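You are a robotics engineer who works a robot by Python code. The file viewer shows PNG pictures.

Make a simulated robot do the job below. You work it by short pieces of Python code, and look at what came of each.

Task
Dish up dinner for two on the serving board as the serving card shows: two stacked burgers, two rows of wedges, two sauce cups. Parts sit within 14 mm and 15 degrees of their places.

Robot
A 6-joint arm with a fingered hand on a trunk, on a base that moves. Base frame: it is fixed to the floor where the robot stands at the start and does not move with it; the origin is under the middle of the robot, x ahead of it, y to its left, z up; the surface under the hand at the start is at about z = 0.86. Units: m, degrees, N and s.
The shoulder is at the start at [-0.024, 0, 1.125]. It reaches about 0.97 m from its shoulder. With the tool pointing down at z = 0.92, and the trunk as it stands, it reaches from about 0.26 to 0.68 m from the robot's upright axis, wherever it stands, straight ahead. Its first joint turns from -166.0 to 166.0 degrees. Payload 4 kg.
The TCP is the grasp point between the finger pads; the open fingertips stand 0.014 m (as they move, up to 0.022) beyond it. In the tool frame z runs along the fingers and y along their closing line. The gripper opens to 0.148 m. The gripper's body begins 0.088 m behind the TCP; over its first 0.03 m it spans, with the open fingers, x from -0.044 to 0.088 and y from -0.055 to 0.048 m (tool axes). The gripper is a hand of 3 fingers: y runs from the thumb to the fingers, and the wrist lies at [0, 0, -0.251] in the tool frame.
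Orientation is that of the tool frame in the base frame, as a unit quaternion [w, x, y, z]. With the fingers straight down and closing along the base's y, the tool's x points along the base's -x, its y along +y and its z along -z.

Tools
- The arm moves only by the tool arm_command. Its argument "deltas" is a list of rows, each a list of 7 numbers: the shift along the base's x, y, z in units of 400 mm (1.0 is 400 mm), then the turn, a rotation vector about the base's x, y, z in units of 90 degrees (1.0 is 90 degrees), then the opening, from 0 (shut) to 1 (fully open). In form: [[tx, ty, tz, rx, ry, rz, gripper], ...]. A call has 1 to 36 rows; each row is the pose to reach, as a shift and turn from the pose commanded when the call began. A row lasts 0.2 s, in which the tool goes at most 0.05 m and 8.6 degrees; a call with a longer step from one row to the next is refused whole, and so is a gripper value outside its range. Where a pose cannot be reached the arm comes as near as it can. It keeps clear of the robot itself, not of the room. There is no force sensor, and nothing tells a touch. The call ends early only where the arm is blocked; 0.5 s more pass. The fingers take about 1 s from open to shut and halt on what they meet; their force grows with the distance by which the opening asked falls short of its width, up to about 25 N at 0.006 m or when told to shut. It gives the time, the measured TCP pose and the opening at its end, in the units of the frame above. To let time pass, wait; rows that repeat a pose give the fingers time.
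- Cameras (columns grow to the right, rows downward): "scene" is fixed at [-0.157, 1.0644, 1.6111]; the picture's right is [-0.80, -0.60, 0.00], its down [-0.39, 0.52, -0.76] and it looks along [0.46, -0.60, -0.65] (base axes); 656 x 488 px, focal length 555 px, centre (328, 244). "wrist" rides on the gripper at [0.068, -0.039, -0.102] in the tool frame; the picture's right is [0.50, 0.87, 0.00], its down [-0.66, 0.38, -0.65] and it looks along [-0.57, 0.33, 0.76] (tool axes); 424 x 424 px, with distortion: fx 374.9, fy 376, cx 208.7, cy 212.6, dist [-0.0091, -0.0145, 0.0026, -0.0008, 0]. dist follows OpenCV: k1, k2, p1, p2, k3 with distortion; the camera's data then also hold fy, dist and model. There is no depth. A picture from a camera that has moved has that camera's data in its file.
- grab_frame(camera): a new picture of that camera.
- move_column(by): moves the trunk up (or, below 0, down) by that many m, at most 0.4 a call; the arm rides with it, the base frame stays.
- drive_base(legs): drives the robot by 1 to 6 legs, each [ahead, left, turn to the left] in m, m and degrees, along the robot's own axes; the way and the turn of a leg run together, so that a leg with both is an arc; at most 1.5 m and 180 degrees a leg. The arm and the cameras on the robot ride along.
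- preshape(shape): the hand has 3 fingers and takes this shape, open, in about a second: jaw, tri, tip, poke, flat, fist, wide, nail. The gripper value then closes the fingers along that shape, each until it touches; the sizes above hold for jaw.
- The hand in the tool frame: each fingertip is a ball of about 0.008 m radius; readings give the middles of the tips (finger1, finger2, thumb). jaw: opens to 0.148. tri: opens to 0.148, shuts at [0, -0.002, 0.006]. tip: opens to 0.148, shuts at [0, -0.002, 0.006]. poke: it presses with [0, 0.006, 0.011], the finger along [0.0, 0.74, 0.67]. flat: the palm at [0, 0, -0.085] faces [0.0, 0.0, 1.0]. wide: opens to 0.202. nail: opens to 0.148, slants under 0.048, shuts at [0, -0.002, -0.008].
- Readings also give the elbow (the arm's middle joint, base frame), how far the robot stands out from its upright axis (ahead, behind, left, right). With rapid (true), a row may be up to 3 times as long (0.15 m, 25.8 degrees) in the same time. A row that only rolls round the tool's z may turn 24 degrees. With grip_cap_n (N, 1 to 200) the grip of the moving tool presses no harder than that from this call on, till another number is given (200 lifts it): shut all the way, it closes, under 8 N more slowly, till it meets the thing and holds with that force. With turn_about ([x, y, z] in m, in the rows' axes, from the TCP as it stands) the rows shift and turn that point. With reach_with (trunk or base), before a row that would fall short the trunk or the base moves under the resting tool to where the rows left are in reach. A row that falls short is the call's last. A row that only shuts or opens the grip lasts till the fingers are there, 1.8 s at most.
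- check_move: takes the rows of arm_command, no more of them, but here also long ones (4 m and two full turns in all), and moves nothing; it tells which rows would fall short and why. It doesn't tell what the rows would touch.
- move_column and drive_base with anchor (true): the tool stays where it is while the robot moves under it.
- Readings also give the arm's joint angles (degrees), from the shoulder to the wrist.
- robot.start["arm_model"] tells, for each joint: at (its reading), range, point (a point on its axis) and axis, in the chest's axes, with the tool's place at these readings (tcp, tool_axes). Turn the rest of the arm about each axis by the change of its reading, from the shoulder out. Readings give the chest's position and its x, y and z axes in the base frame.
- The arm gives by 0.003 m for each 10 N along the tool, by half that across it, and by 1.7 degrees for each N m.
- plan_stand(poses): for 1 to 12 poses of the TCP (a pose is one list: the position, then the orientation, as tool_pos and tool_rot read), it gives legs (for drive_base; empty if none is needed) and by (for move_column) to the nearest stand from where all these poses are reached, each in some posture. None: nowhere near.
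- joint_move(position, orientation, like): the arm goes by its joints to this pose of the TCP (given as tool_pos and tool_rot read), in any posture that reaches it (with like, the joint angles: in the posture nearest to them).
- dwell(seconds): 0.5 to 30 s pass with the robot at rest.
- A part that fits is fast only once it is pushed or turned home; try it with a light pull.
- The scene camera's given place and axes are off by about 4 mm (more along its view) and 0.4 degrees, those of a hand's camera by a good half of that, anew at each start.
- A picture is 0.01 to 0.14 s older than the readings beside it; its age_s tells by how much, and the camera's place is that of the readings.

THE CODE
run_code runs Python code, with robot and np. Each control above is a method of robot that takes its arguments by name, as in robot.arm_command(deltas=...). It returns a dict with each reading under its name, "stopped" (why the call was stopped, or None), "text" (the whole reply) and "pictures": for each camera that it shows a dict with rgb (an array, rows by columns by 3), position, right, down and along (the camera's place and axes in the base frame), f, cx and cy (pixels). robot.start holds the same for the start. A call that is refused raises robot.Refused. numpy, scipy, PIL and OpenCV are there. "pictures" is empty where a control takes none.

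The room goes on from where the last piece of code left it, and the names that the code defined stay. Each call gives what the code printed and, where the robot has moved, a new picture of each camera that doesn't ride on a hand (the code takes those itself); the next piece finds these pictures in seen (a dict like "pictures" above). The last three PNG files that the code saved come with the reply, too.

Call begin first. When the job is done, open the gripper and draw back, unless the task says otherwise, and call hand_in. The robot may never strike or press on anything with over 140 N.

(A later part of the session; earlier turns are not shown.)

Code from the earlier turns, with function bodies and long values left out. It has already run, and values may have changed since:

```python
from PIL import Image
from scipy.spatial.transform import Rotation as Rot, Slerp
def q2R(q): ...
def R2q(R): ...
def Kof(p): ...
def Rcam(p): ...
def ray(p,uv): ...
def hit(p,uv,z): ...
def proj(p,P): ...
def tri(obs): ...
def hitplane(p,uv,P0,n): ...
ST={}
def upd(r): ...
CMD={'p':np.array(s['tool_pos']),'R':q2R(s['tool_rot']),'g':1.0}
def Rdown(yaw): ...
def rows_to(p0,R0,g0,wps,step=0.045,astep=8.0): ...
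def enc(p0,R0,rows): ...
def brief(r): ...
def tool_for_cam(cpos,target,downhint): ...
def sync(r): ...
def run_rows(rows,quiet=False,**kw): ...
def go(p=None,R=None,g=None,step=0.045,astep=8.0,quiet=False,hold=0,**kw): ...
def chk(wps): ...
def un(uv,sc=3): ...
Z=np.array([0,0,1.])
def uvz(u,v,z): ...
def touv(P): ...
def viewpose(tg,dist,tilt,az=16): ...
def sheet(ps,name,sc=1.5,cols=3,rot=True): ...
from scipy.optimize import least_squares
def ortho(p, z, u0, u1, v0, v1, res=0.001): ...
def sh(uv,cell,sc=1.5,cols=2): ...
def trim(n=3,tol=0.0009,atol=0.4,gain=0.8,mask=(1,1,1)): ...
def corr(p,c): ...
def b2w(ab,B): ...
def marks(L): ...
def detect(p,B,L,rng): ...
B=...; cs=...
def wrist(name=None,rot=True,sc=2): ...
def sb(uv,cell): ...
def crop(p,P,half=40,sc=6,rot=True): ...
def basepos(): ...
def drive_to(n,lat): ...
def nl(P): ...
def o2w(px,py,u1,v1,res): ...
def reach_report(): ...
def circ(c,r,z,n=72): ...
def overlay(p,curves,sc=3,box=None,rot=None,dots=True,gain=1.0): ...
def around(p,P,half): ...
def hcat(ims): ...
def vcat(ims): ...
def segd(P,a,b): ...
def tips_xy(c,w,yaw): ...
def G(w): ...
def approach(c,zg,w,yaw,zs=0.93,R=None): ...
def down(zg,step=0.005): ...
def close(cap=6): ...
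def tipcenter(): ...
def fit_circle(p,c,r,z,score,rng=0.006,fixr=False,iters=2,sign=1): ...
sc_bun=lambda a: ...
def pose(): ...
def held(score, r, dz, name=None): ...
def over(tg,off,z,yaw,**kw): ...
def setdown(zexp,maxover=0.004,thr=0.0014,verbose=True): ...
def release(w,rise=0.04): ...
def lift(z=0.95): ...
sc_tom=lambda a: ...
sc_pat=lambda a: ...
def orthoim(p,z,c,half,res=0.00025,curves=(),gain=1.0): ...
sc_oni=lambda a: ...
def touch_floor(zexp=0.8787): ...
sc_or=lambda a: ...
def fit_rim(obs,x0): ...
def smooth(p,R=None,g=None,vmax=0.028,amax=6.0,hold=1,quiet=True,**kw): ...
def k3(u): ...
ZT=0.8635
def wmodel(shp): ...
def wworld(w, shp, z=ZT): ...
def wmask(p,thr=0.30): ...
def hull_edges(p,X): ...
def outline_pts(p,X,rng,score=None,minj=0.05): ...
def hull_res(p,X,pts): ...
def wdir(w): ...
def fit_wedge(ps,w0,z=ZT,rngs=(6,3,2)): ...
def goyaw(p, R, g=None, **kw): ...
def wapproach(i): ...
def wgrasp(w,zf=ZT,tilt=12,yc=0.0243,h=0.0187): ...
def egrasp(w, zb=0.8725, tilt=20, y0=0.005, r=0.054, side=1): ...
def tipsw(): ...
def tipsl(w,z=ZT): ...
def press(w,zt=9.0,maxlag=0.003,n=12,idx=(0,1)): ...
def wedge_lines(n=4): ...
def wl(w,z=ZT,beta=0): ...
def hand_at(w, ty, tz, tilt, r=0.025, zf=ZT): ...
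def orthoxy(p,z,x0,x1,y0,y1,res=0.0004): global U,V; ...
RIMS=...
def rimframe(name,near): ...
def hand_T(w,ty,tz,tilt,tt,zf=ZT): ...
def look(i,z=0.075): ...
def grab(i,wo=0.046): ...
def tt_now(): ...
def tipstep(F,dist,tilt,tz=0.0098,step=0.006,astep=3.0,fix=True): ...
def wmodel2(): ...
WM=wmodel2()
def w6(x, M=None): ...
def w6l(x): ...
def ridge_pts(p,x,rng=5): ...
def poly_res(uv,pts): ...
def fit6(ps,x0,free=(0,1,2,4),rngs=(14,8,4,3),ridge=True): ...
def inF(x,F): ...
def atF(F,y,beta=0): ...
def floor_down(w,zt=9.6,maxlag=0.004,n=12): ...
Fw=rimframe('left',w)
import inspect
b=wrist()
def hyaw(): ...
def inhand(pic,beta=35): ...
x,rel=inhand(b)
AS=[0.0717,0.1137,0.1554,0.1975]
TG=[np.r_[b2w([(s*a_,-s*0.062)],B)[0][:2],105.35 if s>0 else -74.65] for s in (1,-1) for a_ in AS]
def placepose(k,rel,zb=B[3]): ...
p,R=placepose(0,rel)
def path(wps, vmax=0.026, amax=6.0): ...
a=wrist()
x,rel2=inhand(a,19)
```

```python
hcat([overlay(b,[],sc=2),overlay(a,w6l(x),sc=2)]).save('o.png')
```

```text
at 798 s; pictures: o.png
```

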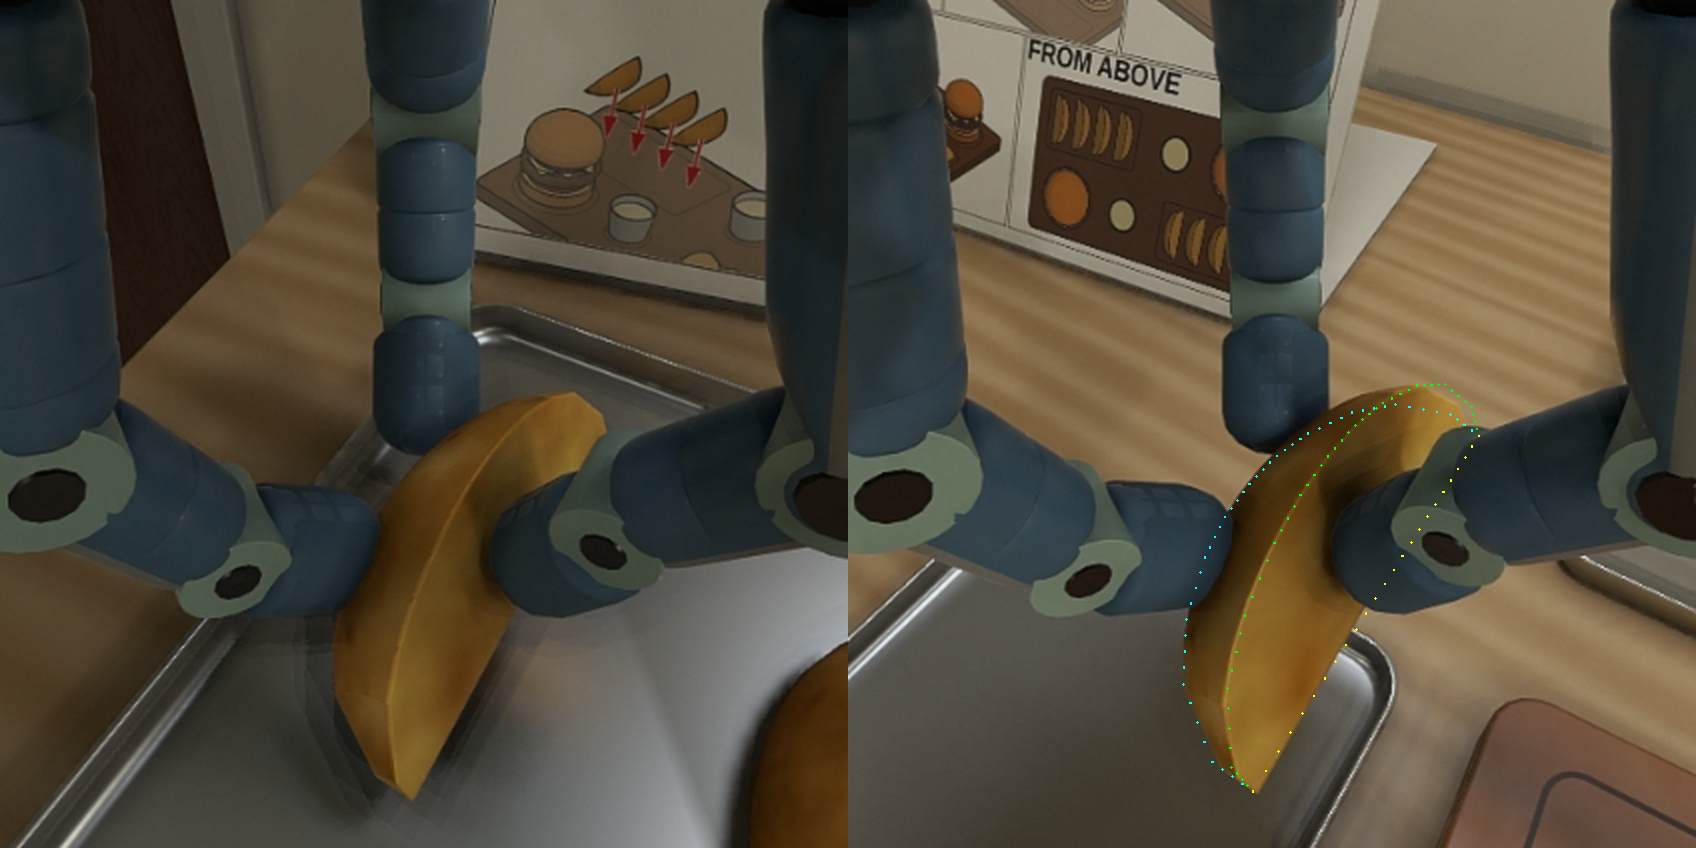

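```python
sc_=corr(robot.grab_frame(camera='scene')['pictures']['scene'],cs)
Image.fromarray(sc_['rgb']).crop((270,190,440,300)).resize((1190,770),Image.LANCZOS).save('o.png')
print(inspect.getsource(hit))
for uv in [(316,209),(425,235),(407,285),(286,245)]: print(hit(sc_,uv,0.874))
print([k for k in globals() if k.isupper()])
```

```text
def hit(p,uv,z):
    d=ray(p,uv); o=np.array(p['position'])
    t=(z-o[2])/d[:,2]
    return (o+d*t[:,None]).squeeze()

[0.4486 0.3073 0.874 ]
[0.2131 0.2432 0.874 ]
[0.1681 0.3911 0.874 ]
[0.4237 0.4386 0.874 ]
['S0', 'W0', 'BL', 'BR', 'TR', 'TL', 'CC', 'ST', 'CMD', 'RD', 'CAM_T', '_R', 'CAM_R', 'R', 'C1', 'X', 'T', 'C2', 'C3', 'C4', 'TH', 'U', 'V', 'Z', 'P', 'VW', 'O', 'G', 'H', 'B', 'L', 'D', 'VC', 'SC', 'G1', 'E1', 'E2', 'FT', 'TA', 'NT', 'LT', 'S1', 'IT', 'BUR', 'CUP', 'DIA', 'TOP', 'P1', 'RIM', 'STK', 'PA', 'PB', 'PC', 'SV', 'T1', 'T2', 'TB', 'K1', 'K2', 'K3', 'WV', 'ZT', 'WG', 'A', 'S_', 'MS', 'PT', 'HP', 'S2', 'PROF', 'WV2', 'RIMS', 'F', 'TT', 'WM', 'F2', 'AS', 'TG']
at 798 s; pictures: o.png
```

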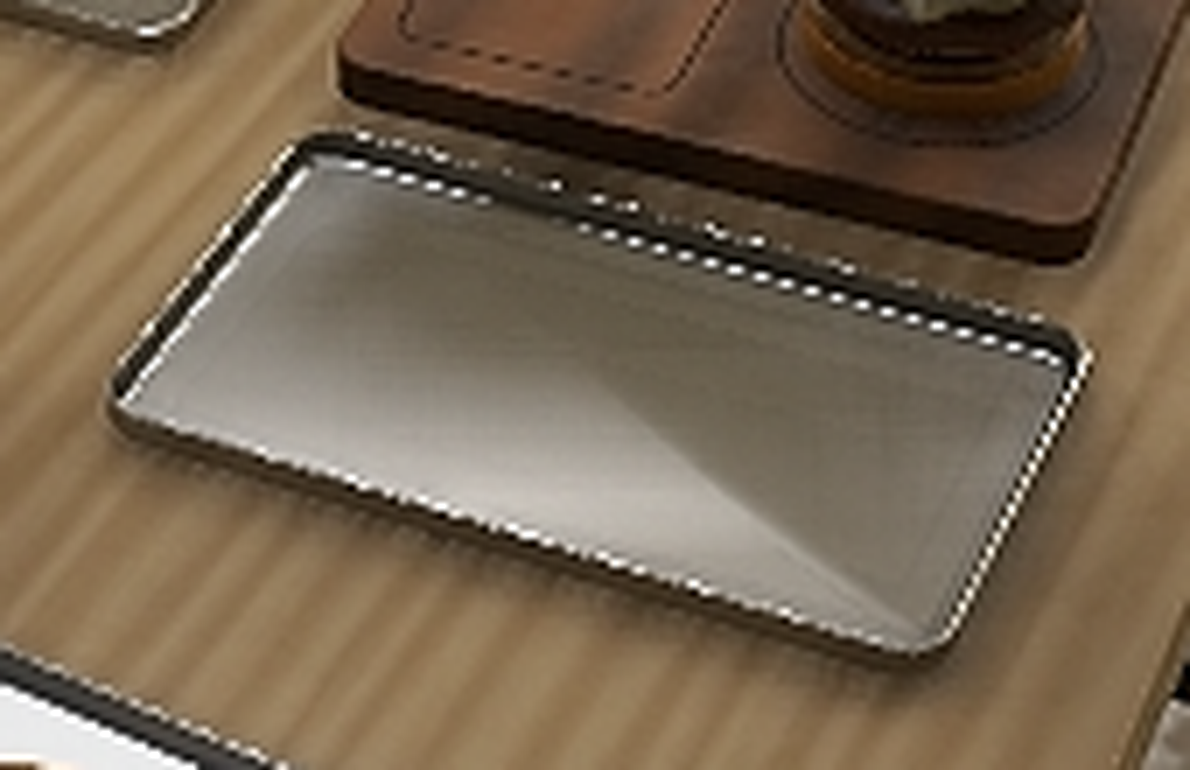

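```python
q1=hit(sc_,(290.9,249.7),0.874); q2=hit(sc_,(393.8,281.6),0.874); dd=q1-q2; ang=np.degrees(np.arctan2(dd[1],dd[0]))+90; print(q1,q2,ang)
RIMS['small']=(q1[:2],ang)
Fs=rimframe('small',[0.36,0.42]); print(Fs)
ex,ey=wdir(Fs)
rel=np.array([-0.0019,-0.0195,-0.0172,-1.0,16])
R=Rdown(Fs[2]-rel[3]-90); p=np.r_[Fs[:2],ZT]-ey*0.020-ex*rel[0]-ey*rel[1]-Z*rel[2]; print(p)
smooth(p+Z*0.018,R,vmax=0.022)
a=wrist(); print(ST['grip_width'])
x,rel2=inhand(a,16)
rl=[np.r_[Fs[:2],0.874]+ex*t for t in np.arange(-0.12,0.1,0.004)]
overlay(a,w6l(x)+[rl],sc=2).save('o.png')
```

```text
[0.4065 0.4438 0.874 ] [0.1927 0.3982 0.874 ] 102.04795486897741
[  0.3572   0.4333 102.048 ]
[0.3591 0.4332 0.8807]
0.029
inhand [ -1.6 -25.3 -10.9] [-6.5 14. ] 0.73 50
at 801 s; pictures: scene, o.png
```

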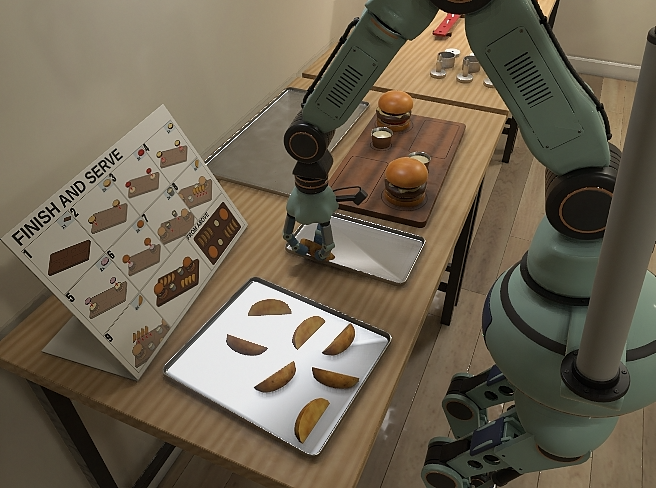

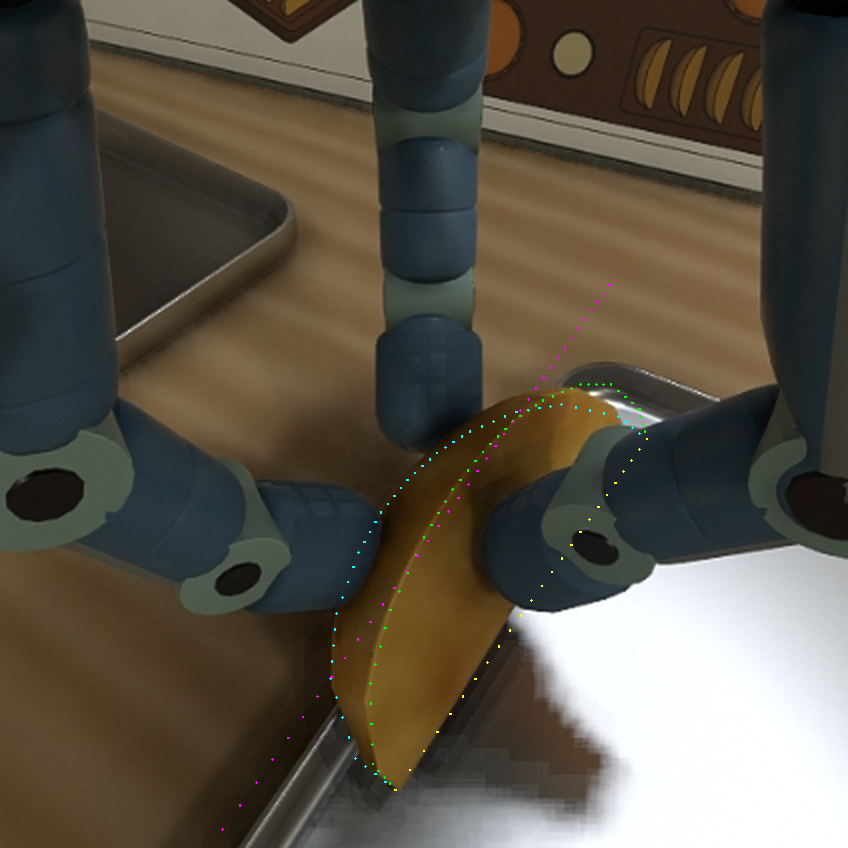

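```python
def px(u,v,sc=2): return (423-((u+0.5)/sc-0.5),423-((v+0.5)/sc-0.5))
for uv in [(246,846),(333,720)]:
    q=hit(a,px(*uv),0.874)-np.r_[Fs[:2],0]; print(q@ex,q@ey)
off=np.mean([(hit(a,px(*uv),0.874)-np.r_[Fs[:2],0])@ey for uv in [(246,846),(333,720)]])
RIMS['small']=(q1[:2]+ey[:2]*off,ang); Fs=rimframe('small',[0.36,0.42]); print(Fs,tipsl(Fs))
TT=tt_now()
F2=Fs.copy(); F2[2]+=2
tipstep(F2,0.025,-22,tz=0.016,fix=False,astep=5)
tipstep(F2,0.0235,-24,tz=0.010,fix=False,step=0.003)
a=wrist()
rl=[np.r_[Fs[:2],0.874]+ex*t for t in np.arange(-0.12,0.1,0.004)]
x,e,n=fit6([a],atF(Fs,-0.016,33),free=(0,1,2),ridge=False); print(inF(x,Fs),e,n)
x,e,n=fit6([a],x,rngs=(8,4,3)); print(inF(x,Fs),e,n)
overlay(a,w6l(x)+[rl],sc=2).save('o.png')
```

```text
-0.05586905578419851 -0.004630998724579674
-0.03380763800808425 -0.004724934649348948
[  0.3581   0.4287 102.048 ] [[-15.7, 12.6, 30.0], [16.4, 14.4, 30.8], [0.1, -15.5, 31.2]]
step 0.025 -22 0.0287 [[-17.1, 1.2, 29.7], [15.3, 0.3, 28.0], [-2.6, -26.8, 18.4]]
step 0.0235 -24 0.0278 [[-16.0, 4.0, 25.5], [15.5, 1.8, 26.3], [0.9, -23.2, 14.1]]
x -1.0 y -17.6 yaw -1.6 z 0.0 beta 33.0 roll 0.0 0.55 23
x -0.7 y -17.8 yaw -3.3 z 0.0 beta 30.8 roll 0.0 0.29 49
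at 803 s; pictures: scene, o.png
```

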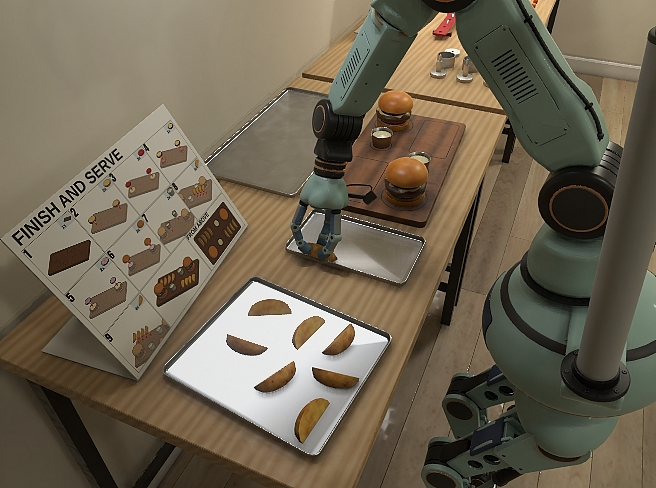

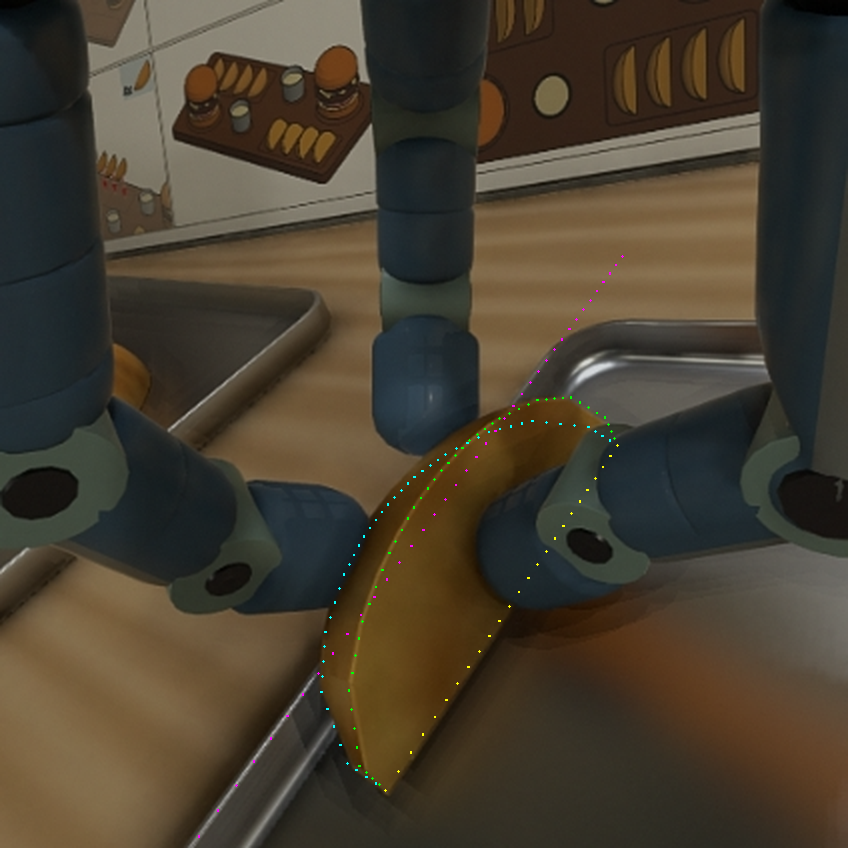

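```python
def propfit(F,x0):
    a=wrist(); x,e,n=fit6([a],x0,free=(0,1,2),ridge=False); x,e,n=fit6([a],x,rngs=(8,4,3)); print('prop',inF(x,F),e,n); return a,x
def gripT(x,tilt=None,dz=-0.001):
    be=np.radians(x[4]); fa=be+np.radians(48); s=0.0184
    ty=s*np.cos(fa)-0.0075*np.sin(fa); tz=s*np.sin(fa)+0.0075*np.cos(fa)
    tilt=90-np.degrees(fa)+1 if tilt is None else tilt
    return hand_T(x[:3],ty,tz+dz,tilt,[0,-0.0235,0.005])
go(g=G(0.032),quiet=True,hold=1); go(g=G(0.040),quiet=True,hold=1)
go(CMD['p']+[0,0,0.003],g=G(0.052),quiet=True,hold=1); print(tipsl(Fs))
a,x=propfit(Fs,x)
TT=tt_now()
Fx=x[:3].copy()
tipstep(Fx,0.0135,-8,tz=0.017,fix=False,astep=6)
p,R=gripT(x); go(p,R,step=0.006,astep=6,quiet=True,hold=1); trim(); print(tipsl(x[:3]))
a,x=propfit(Fs,x)
overlay(a,w6l(x)+[rl],sc=2).save('o.png')
```

```text
[[-29.7, 11.1, 28.6], [29.0, 11.9, 28.9], [1.1, -36.9, 9.1]]
prop x 0.2 y -18.7 yaw -3.1 z 0.0 beta 20.6 roll 0.0 0.25 62
step 0.0135 -8 0.0525 [[-31.1, 38.9, 24.7], [28.3, 38.1, 24.2], [-0.3, -13.0, 17.1]]
[[-29.6, 37.8, 5.4], [28.7, 37.6, 5.6], [0.1, -9.5, 23.8]]
prop x 1.0 y -19.9 yaw -1.8 z 0.0 beta 11.6 roll 0.0 0.53 45
at 812 s; pictures: scene, o.png
```

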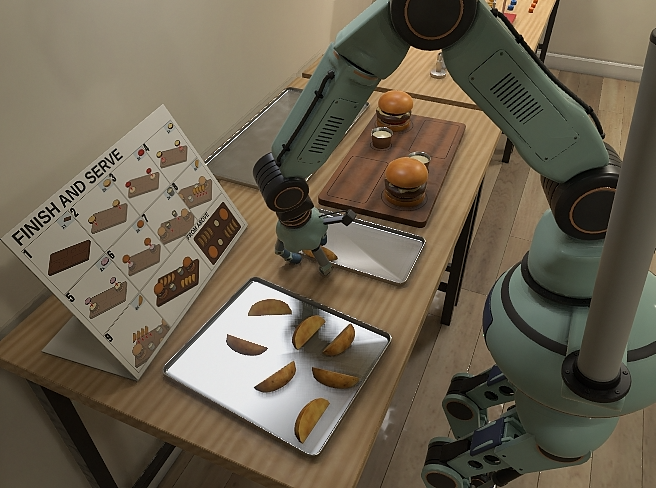

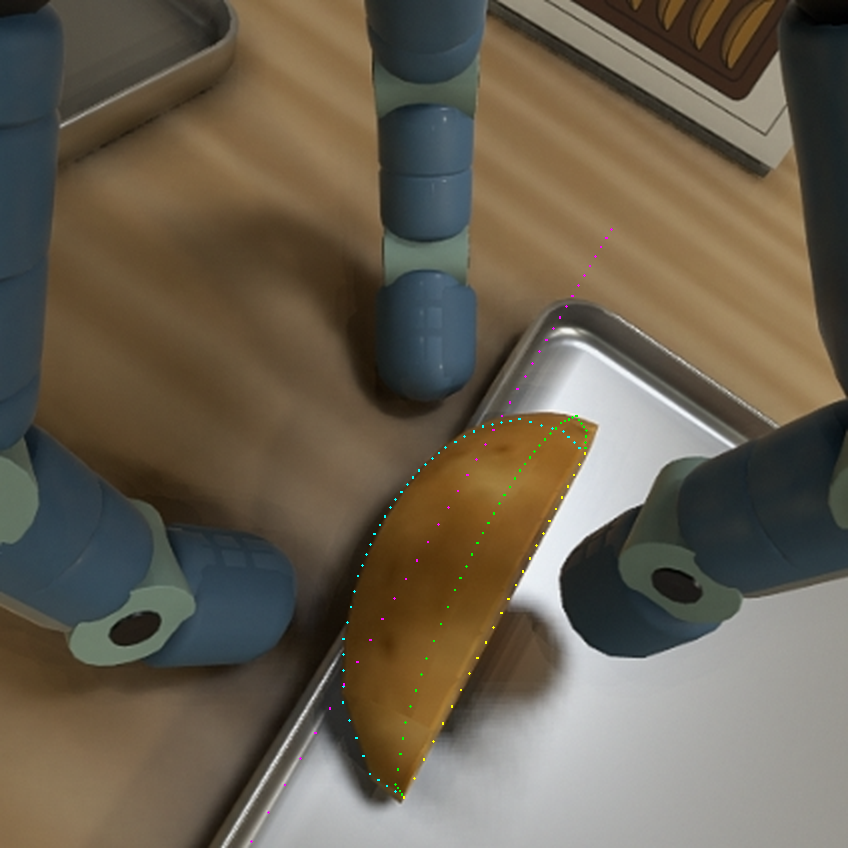

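```python
a1=a
TT=tt_now(); tipstep(Fx,0.014,-5,tz=0.019,fix=True,astep=6)
a2=wrist()
x0=np.r_[Fx,ZT,25,0]
x,e,n=fit6([a1,a2],x0,free=(0,1,2),ridge=False); print(inF(x,Fs),e,n)
x,e,n=fit6([a1,a2],x,free=(0,1,2,3),ridge=False,rngs=(6,3)); print(inF(x,Fs),e,n)
x,e,n=fit6([a1,a2],x,free=(0,1,2,3,4),rngs=(6,4,3)); print(inF(x,Fs),e,n)
hcat([overlay(q,w6l(x)+[rl],sc=2) for q in (a1,a2)]).save('o.png')
```

```text
step 0.014 -5 0.0518 [[-29.2, 35.3, 20.4], [30.5, 35.7, 19.7], [-0.2, -15.8, 16.3]]
x -0.1 y -19.4 yaw -1.0 z 0.0 beta 25.0 roll 0.0 0.91 63
x -0.4 y -19.6 yaw -1.4 z 0.9 beta 25.0 roll 0.0 0.76 66
x -0.4 y -19.8 yaw -1.9 z 0.9 beta 25.4 roll 0.0 0.75 93
at 814 s; pictures: scene, o.png
```

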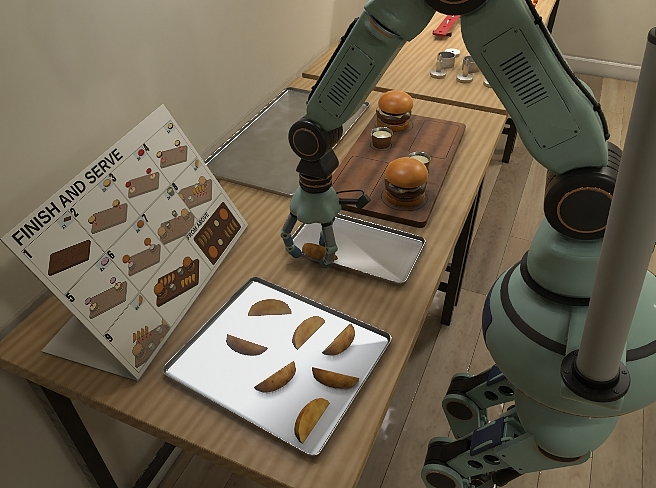

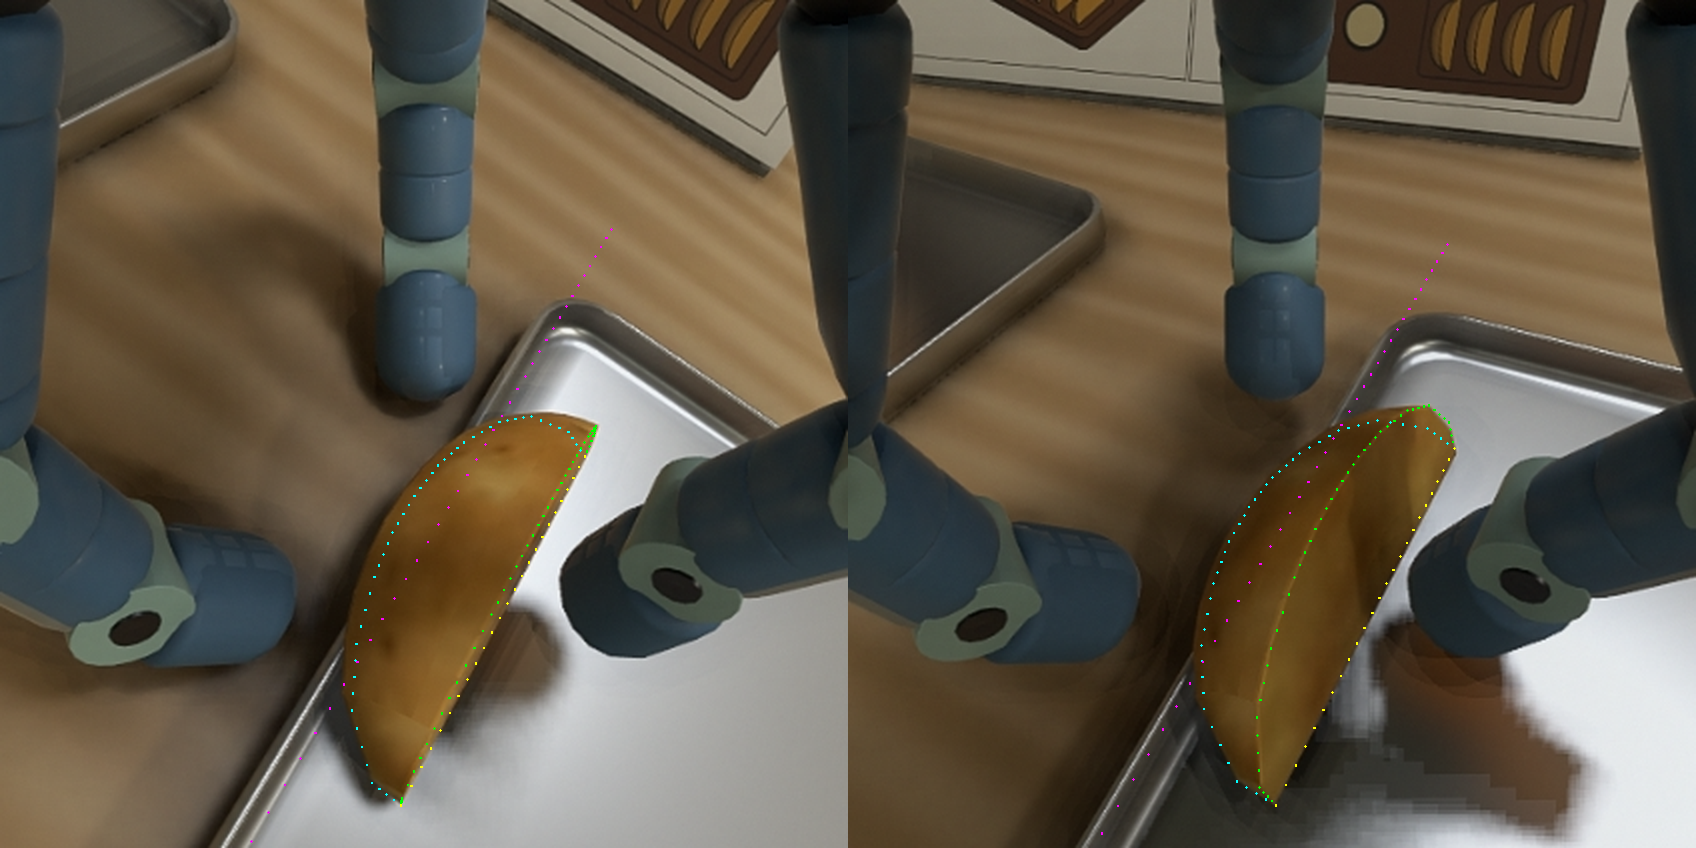

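```python
Fx=x[:3].copy()
p,R=hand_T(Fx,-0.0023,0.0178,17,[0,-0.0235,0.005]); go(p,R,step=0.006,astep=6,quiet=True,hold=1); trim(); print(tipsl(Fx))
for w in (0.042,0.035,0.029):
    go(g=G(w),quiet=True,hold=1,grip_cap_n=8); print(w,ST['grip_width'],tipsl(Fx))
a1=wrist()
go(CMD['p']+[0,0,0.018],step=0.004,quiet=True,hold=1); print(ST['grip_width'],tipsl(Fx))
a2=wrist()
hcat([overlay(q,[],sc=2) for q in (a1,a2)]).save('o.png')
```

```text
[[-30.3, 34.4, 5.0], [28.7, 34.9, 4.5], [-1.9, -13.6, 19.6]]
0.042 0.0397 [[-23.7, 30.4, 5.5], [19.6, 31.2, 4.7], [-1.0, -8.7, 16.7]]
0.035 0.0337 [[-22.4, 28.2, 7.4], [14.4, 28.3, 6.3], [-3.3, -7.2, 14.6]]
0.029 0.0291 [[-20.1, 27.2, 7.2], [13.2, 27.2, 7.1], [-3.0, -4.6, 14.9]]
0.0304 [[-22.5, 29.4, 20.0], [17.8, 28.1, 19.1], [-2.1, -5.9, 29.8]]
at 823 s; pictures: scene, o.png
```

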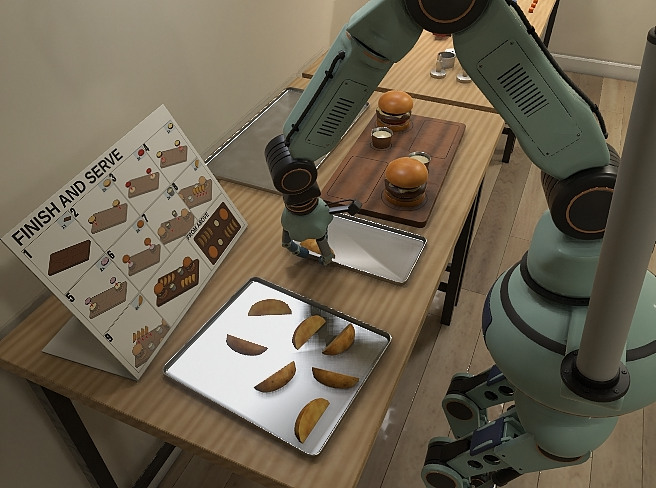

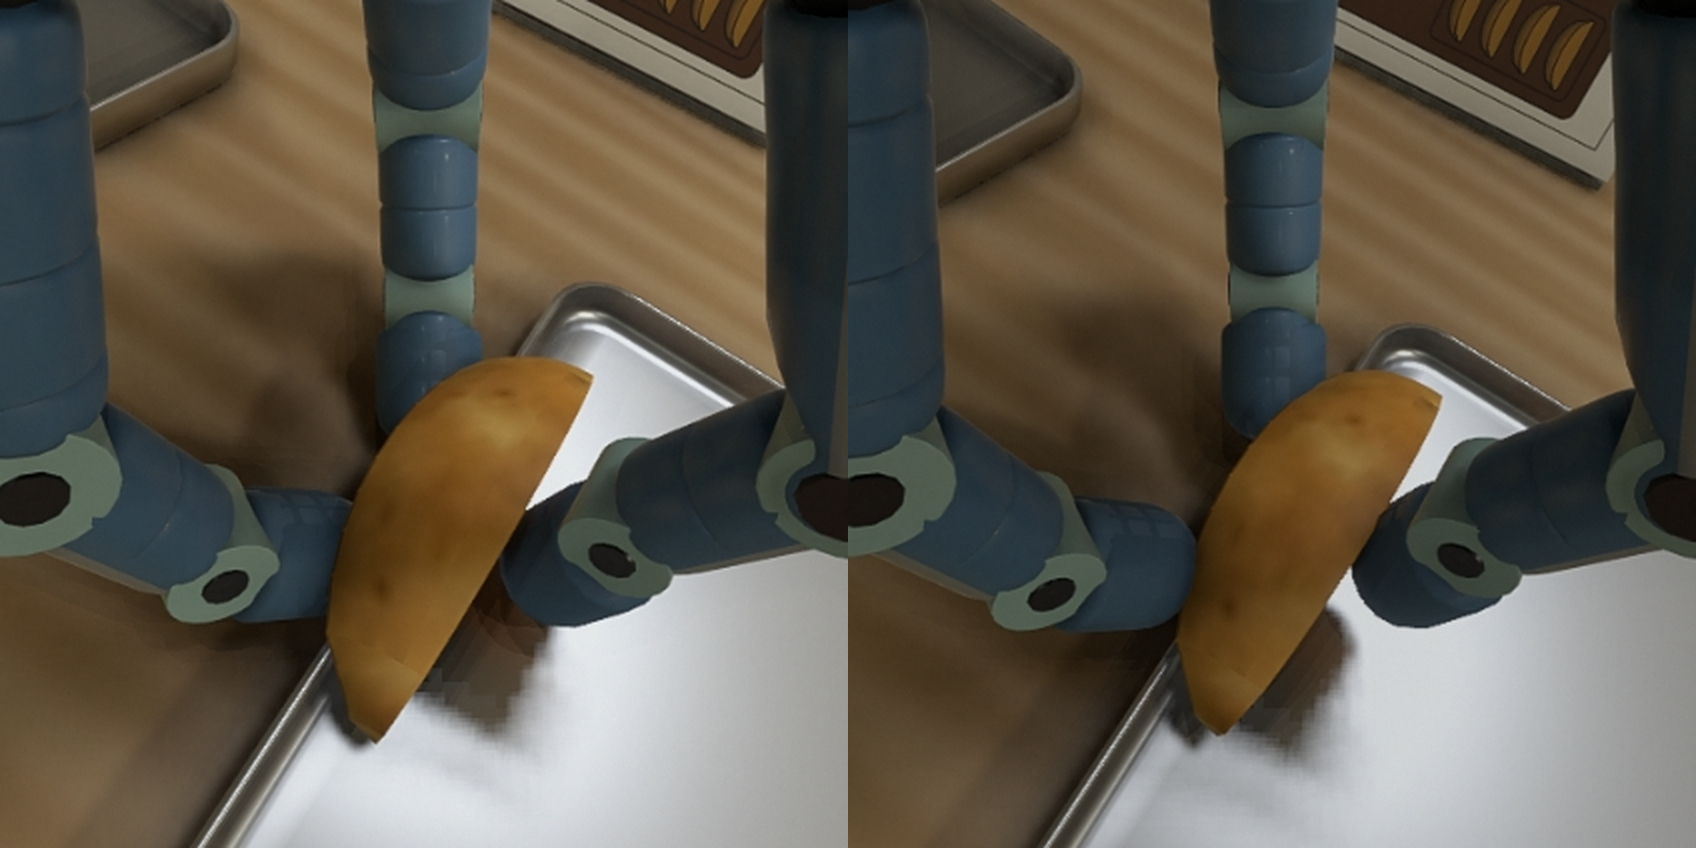

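```python
ex,ey=wdir(Fs)
smooth(CMD['p']-ey*0.05-ex*0.03,vmax=0.015)
a1=wrist(); print(ST['grip_width'],ST['fingertips'])
go(g=G(0.026),quiet=True,hold=1); print(ST['grip_width'],ST['fingertips'])
a2=wrist()
p0=CMD['p'].copy()
for k in range(2):
    smooth(p0-ex*0.09,vmax=0.026); smooth(p0,vmax=0.026); print(ST['grip_width'],ST['fingertips'])
a3=wrist()
hcat([overlay(q,[],sc=2,box=(60,0,320,300)) for q in (a1,a2,a3)]).save('o.png')
```

```text
0.0286 [[0.0188, 0.0127, 0.0064], [-0.019, 0.0112, 0.006], [0.0003, -0.023, 0.0059]]
0.0253 [[0.0188, 0.0127, 0.0064], [-0.0179, 0.0111, 0.0058], [-0.0005, -0.0222, 0.0071]]
0.0245 [[0.0172, 0.0112, 0.006], [-0.018, 0.0108, 0.0059], [0.0002, -0.021, 0.0071]]
!! time: 832.6
tool_pos: [0.3353, 0.3729, 0.8902]
tool_rot: [0.01, -0.086, 0.985, -0.148]
grip_width: 0.026
shape: jaw
fingertips: [[0.0182, 0.0096, 0.0058], [-0.018, 0.0108, 0.0059], [0.0004, -0.0216, 0.0062]]
joint angles: [-10.7, 24.1, 0.0, 122.1, -32.1, 35.3, -48.4]
elbow: [0.156, 0.3633, 1.4256]
joints allow a turn about the tool's z of: [220.0, -120.0]
trunk travel left (down, up): [-0.275, 0.042]
robot x, y, heading: [-0.0294, 0.286, 13.2]
stands out: [0.445, 0.278, 0.342, 0.26]
chest position: [-0.0844, 0.272, 1.1297]
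chest axes: [[0.9651, 0.2257, -0.1329], [-0.2278, 0.9737, 0.0], [0.1294, 0.0302, 0.9911]]
cmd [0.3391 0.3754 0.8972] 0.008361636719475868 0.42560999926798265
Traceback (most recent call last):
  File "code112", line 8, in <module>
    smooth(p0-ex*0.09,vmax=0.026); smooth(p0,vmax=0.026); print(ST['grip_width'],ST['fingertips'])
                                   ~~~~~~^^^^^^^^^^^^^^^
  File "code62", line 9, in smooth
    return run_rows(rows+[rows[-1]]*hold,quiet,**kw)
  File "code4", line 12, in run_rows
    print('!!',r['text']); print('cmd',CMD['p'],err,aerr); sync(r); raise RuntimeError('short')
                                                                    ^^^^^^^^^^^^^^^^^^^^^^^^^^^
RuntimeError: short
at 833 s; pictures: scene
```

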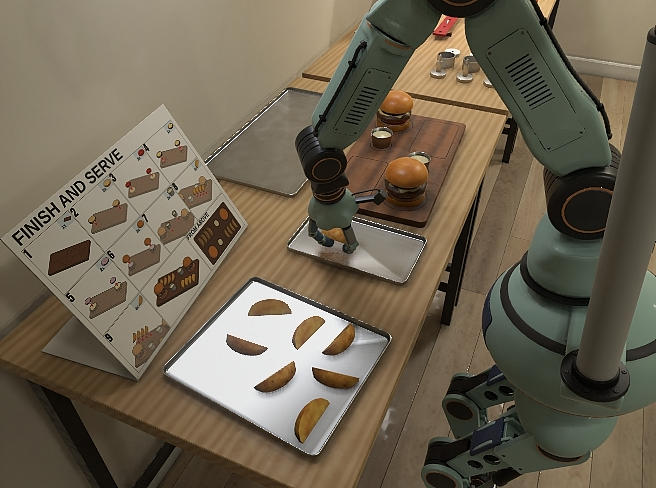

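```python
a3=wrist(); print(a3['position'],CMD['p'],CMD['g']*0.148)
hcat([overlay(q,[],sc=2,box=(60,0,320,300)) for q in (a1,a2,a3)]).save('o.png')
```

```text
[0.2744 0.3559 1.0007] [0.3353 0.3729 0.8902] 0.026
at 833 s; pictures: o.png
```

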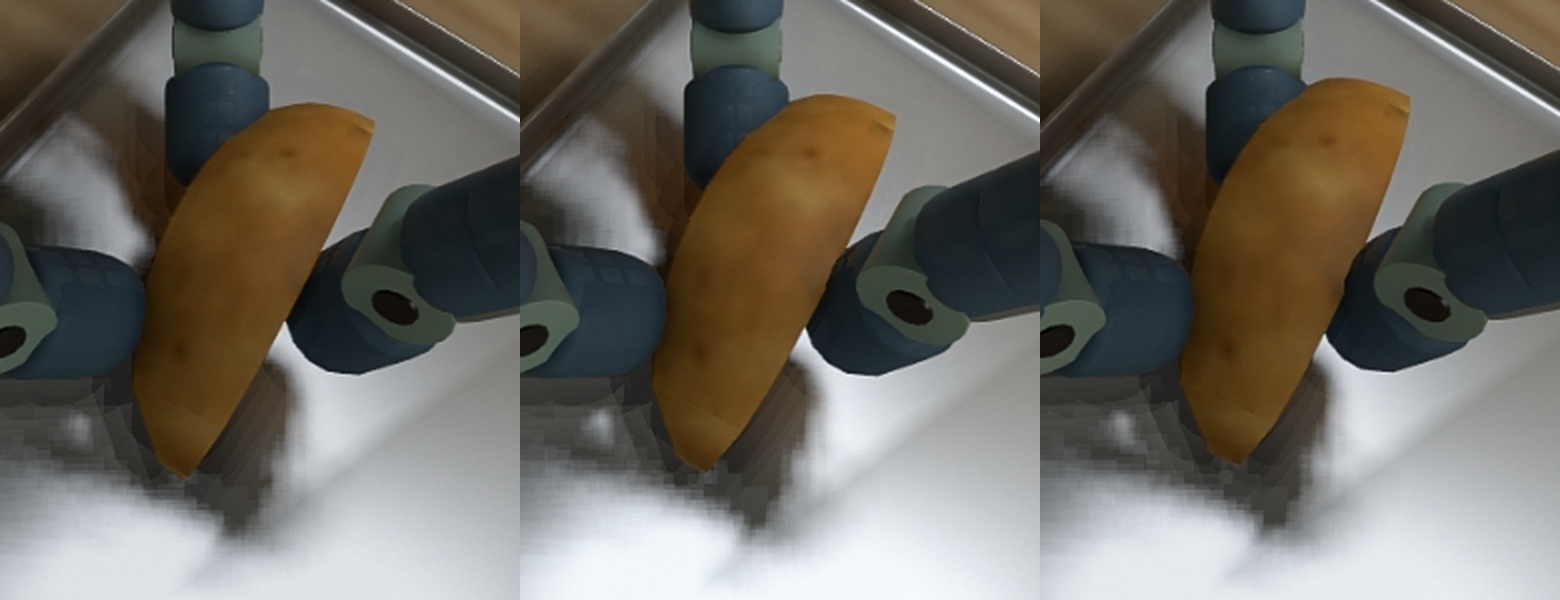

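```python
def inhand2(pic,beta=40,dy=0.008,dz=-0.015,verbose=True):
    T=tipsw(); d=hyaw(); ey=wdir([0,0,d])[1]; th=T[2]
    best=None
    for b_ in (beta-12,beta,beta+12):
        x0=np.r_[(th+ey*dy)[:2],d,th[2]+dz,b_,0]
        x,e,n=fit6([pic],x0,free=(0,1,2),rngs=(18,10,5),ridge=False)
        x,e,n=fit6([pic],x,free=(0,1,2,3,4,5),rngs=(8,4,3),ridge=False)
        Fh=np.r_[np.array(ST['tool_pos'][:2]),d]; ex,ey=wdir(Fh); dd=np.r_[x[:2],x[3]]-np.array(ST['tool_pos'])
        rel=np.array([dd@ex,dd@ey,dd[2],x[2]-d,x[4],x[5]])
        if verbose: print('inhand',np.round(rel[:3]*1000,1),np.round(rel[3:],1),e,n)
        if best is None or e<best[2]: best=(x,rel,e)
    print('tips',tipsl(best[0][:3],best[0][3]))
    return best[:2]
upd(robot.dwell(seconds=0.5)); a3=wrist(); print(ST['tool_pos'])
x,rel=inhand2(a3)
overlay(a3,w6l(x),sc=3,box=(60,0,320,300)).save('o.png')
```

```text
[0.335, 0.3731, 0.8904]
inhand [ -3.  -17.1   2. ] [ 1.3 26.6 21.8] 0.65 25
inhand [ 4.3 -5.7 13.8] [13.7 47.7 -7.5] 0.41 26
inhand [  4.1 -11.3  -2.6] [ 8.2 44.5  7.7] 0.28 31
tips [[-19.0, 23.3, -5.8], [16.6, 17.7, -6.3], [-6.0, -10.4, 3.0]]
at 833 s; pictures: scene, o.png
```

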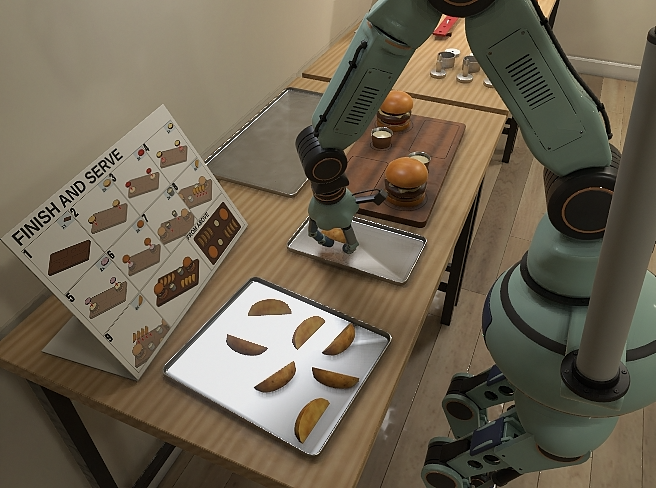

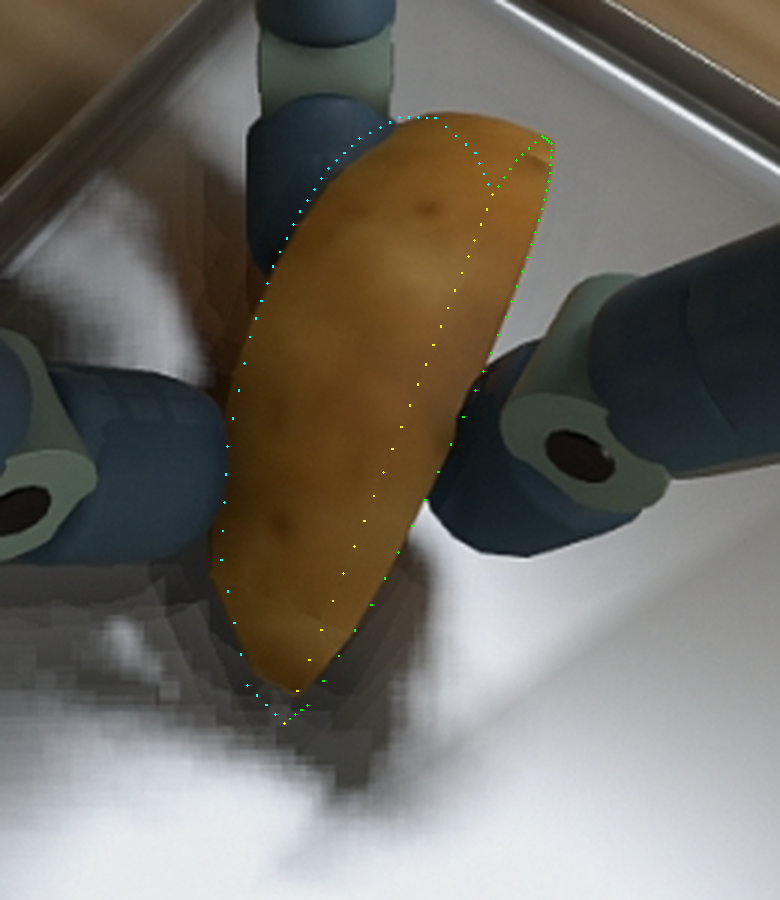

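```python
from scipy.spatial import ConvexHull,cKDTree
hh=ConvexHull(WM); rs=np.random.RandomState(0); SP=[]
for s in hh.simplices:
    A_,B_,C_=WM[s]; ar=np.linalg.norm(np.cross(B_-A_,C_-A_))/2; k=int(ar/1.0e-7)+3
    u=rs.rand(k,2); m=u.sum(1)>1; u[m]=1-u[m]; SP.append(A_+u[:,:1]*(B_-A_)+u[:,1:]*(C_-A_))
SP=np.vstack(SP); KD=cKDTree(SP); HE=hh.equations; print(len(SP))
def wloc(x,P):
    ex,ey=wdir(x); Rb=Rot.from_euler('xy',[x[4],x[5]],degrees=True)
    return Rb.inv().apply((P-np.array([x[0],x[1],x[3]]))@np.array([ex,ey,Z]).T)
def wdist(x,P):
    Q=wloc(x,P); d=KD.query(Q)[0]; pl=(Q@HE[:,:3].T+HE[:,3]).max(1); return np.where(pl<0.001,pl,d)
def fitc(pic,x0,rngs=(14,8,4,3),wc=2.0,r=0.0075,ridge=False):
    x=np.array(x0,float); m=wmask(pic); T=tipsw(); sc=np.array([0.001,0.001,1,0.001,1,1])
    for rng in rngs:
        q=outline_pts(pic,w6(x),rng,m,minj=0.12); rp=ridge_pts(pic,x,rng) if ridge and rng<10 else []
        def res(y):
            o=[hull_res(pic,w6(y),q),wc*1000*(wdist(y,T)-r)]
            if len(rp): o.append(poly_res(proj(pic,w6(y,wedge_lines(1)[0])),rp))
            return np.concatenate(o)
        f=least_squares(res,x,loss='soft_l1',f_scale=1.0,x_scale=sc,diff_step=None); x=f.x
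    return x,round(float(np.mean(np.abs(f.fun))),2),len(f.fun)
def relof(x):
    d=hyaw(); ex,ey=wdir([0,0,d]); dd=np.r_[x[:2],x[3]]-np.array(ST['tool_pos']); return np.array([dd@ex,dd@ey,dd[2],(x[2]-d+180)%360-180,x[4],x[5]])
def inhand3(pic,betas=(25,40,55),ridge=False,verbose=True):
    T=tipsw(); d=hyaw(); ey=wdir([0,0,d])[1]; th=T[2]; best=None
    for b_ in betas:
        fa=np.radians(b_+48); s=0.015
        x0=np.r_[(th+ey*(0.0075*np.sin(fa)-s*np.cos(fa)))[:2],d,th[2]-s*np.sin(fa)-0.0075*np.cos(fa),b_,0]
        x,e,n=fitc(pic,x0,ridge=ridge); rel=relof(x)
        if verbose: print('inhand',np.round(rel[:3]*1000,1),np.round(rel[3:],1),e,n,np.round(wdist(x,T)*1000,1))
        if best is None or e/n**0.5<best[2]: best=(x,rel,e/n**0.5)
    print('tips',tipsl(best[0][:3],best[0][3]))
    return best[:2]
x,rel=inhand3(a3)
sc_=corr(seen['scene'],cs)
hcat([overlay(a3,w6l(x),sc=3,box=(60,0,320,300)),overlay(sc_,[w6l(x)[2],tipsw()],sc=12,box=(300,200,370,275))]).save('o.png')
```

```text
55527
inhand [ -6.6 -19.3 -10.7] [ 4.4 19.6 -0.1] 0.85 18 [7.6 7.5 7.6]
inhand [ 11.7 -11.2 -16.8] [  9.8  48.1 -19.1] 0.88 31 [ 8.7 10.8  6.8]
inhand [ 11.6 -11.9 -18.4] [  9.   47.3 -17.9] 0.94 28 [ 8.6 10.   6.5]
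tips [[-25.9, 25.0, 8.4], [9.5, 18.4, 7.9], [-13.9, -9.1, 17.2]]
at 833 s; pictures: o.png
```

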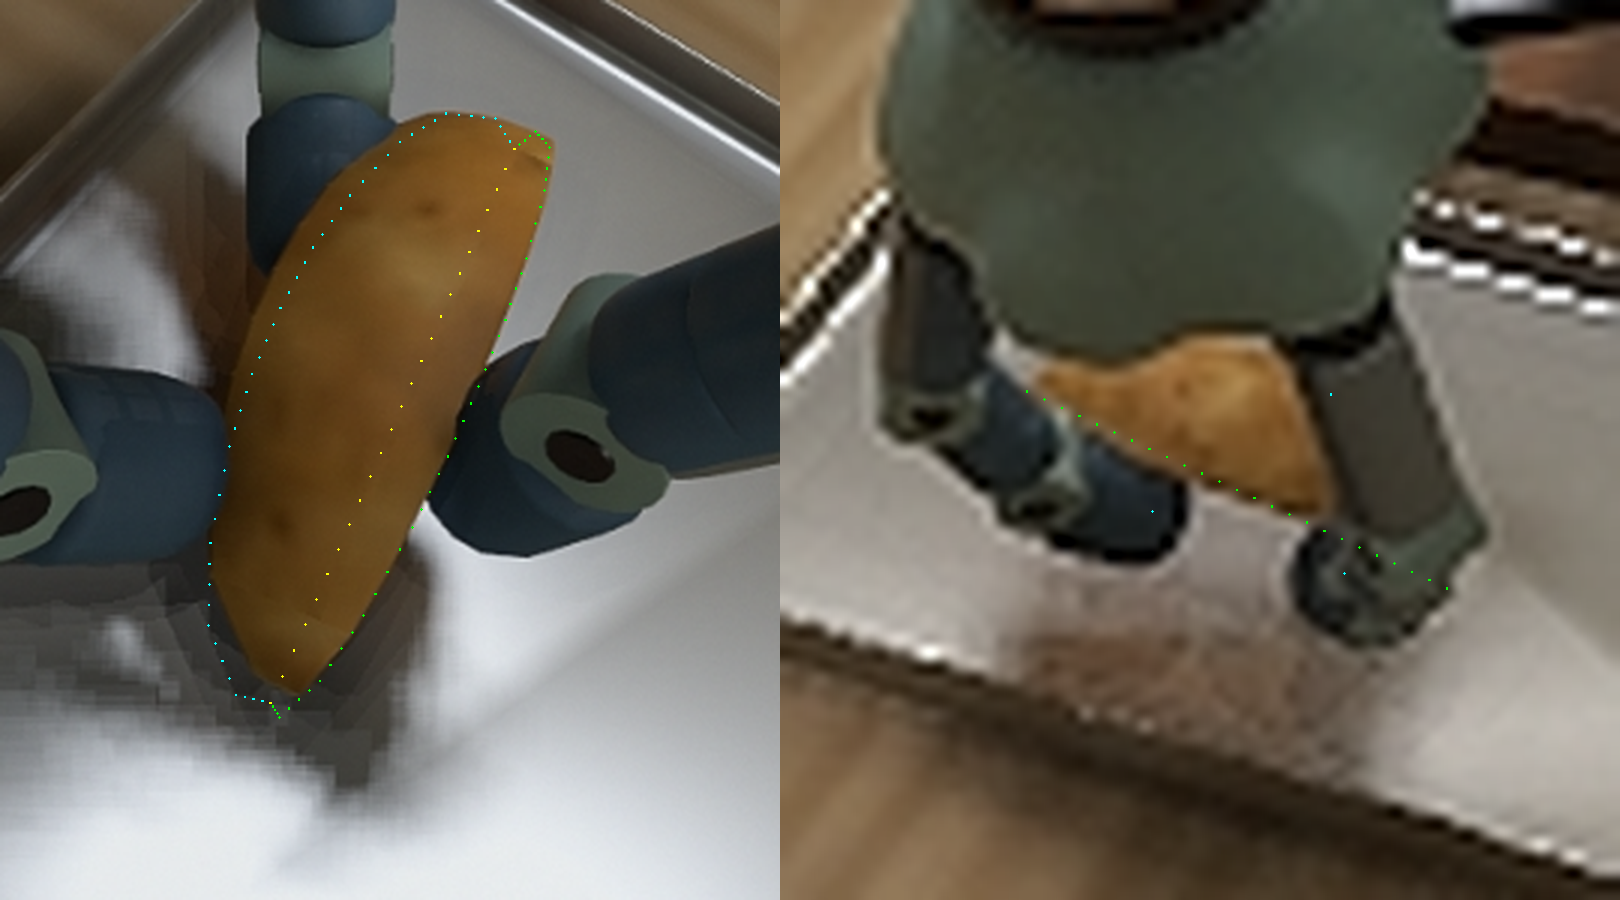

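```python
def placeT(k,rx,ry,ryaw,tilt,zt):
    # rx,ry: thin edge from the TCP (level axes of the hand); zt: TCP height over the board
    t=TG[k]; d=t[2]-ryaw; ex,ey=wdir([0,0,d]); R=Rot.from_rotvec(np.cross(Z,ey)*np.radians(tilt))*Rdown(d-90)
    return np.r_[t[:2],B[3]+zt]-ex*rx-ey*ry,R
p,R=placeT(0,0.002,-0.013,6,17,0.035)
wp=[(CMD['p']*[1,1,0]+Z*0.93,CMD['R']),([0.42,0.27,0.985],R),([0.43,0.16,0.985],R),([0.41,0.03,0.985],R),(p*[1,1,0]+Z*0.985,R),(p,R)]
c=chk(wp); print(c); assert 'every' in c
path(wp,vmax=0.022); trim(); print(ST['grip_width'],ST['joint angles'],tipsl(TG[0],B[3]))
a=wrist(); x,rel=inhand3(a)
overlay(a,w6l(x)+w6l(np.r_[TG[0],B[3],0,0])[1:],sc=2).save('o.png')
```

```text
every row is in reach
0.0259 [45.8, 29.8, 0.0, 108.5, -16.4, 25.8, -117.3] [[-18.8, 22.2, 26.9], [19.1, 20.2, 26.7], [-3.9, -9.2, 36.4]]
inhand [  9.5 -17.3 -15.6] [10.2 27.6 -7.8] 0.6 11 [7.5 7.5 7.5]
inhand [ -0.9 -15.4 -19.8] [10.  40.7 -6.1] 0.5 14 [7.5 7.5 7.5]
inhand [ -9.6 -13.5 -22.2] [ 7.9 48.6 -5.5] 0.26 9 [7.4 7.5 7.6]
tips [[-5.9, 21.8, 13.0], [31.9, 18.4, 12.8], [7.9, -10.1, 22.5]]
at 842 s; pictures: scene, o.png
```

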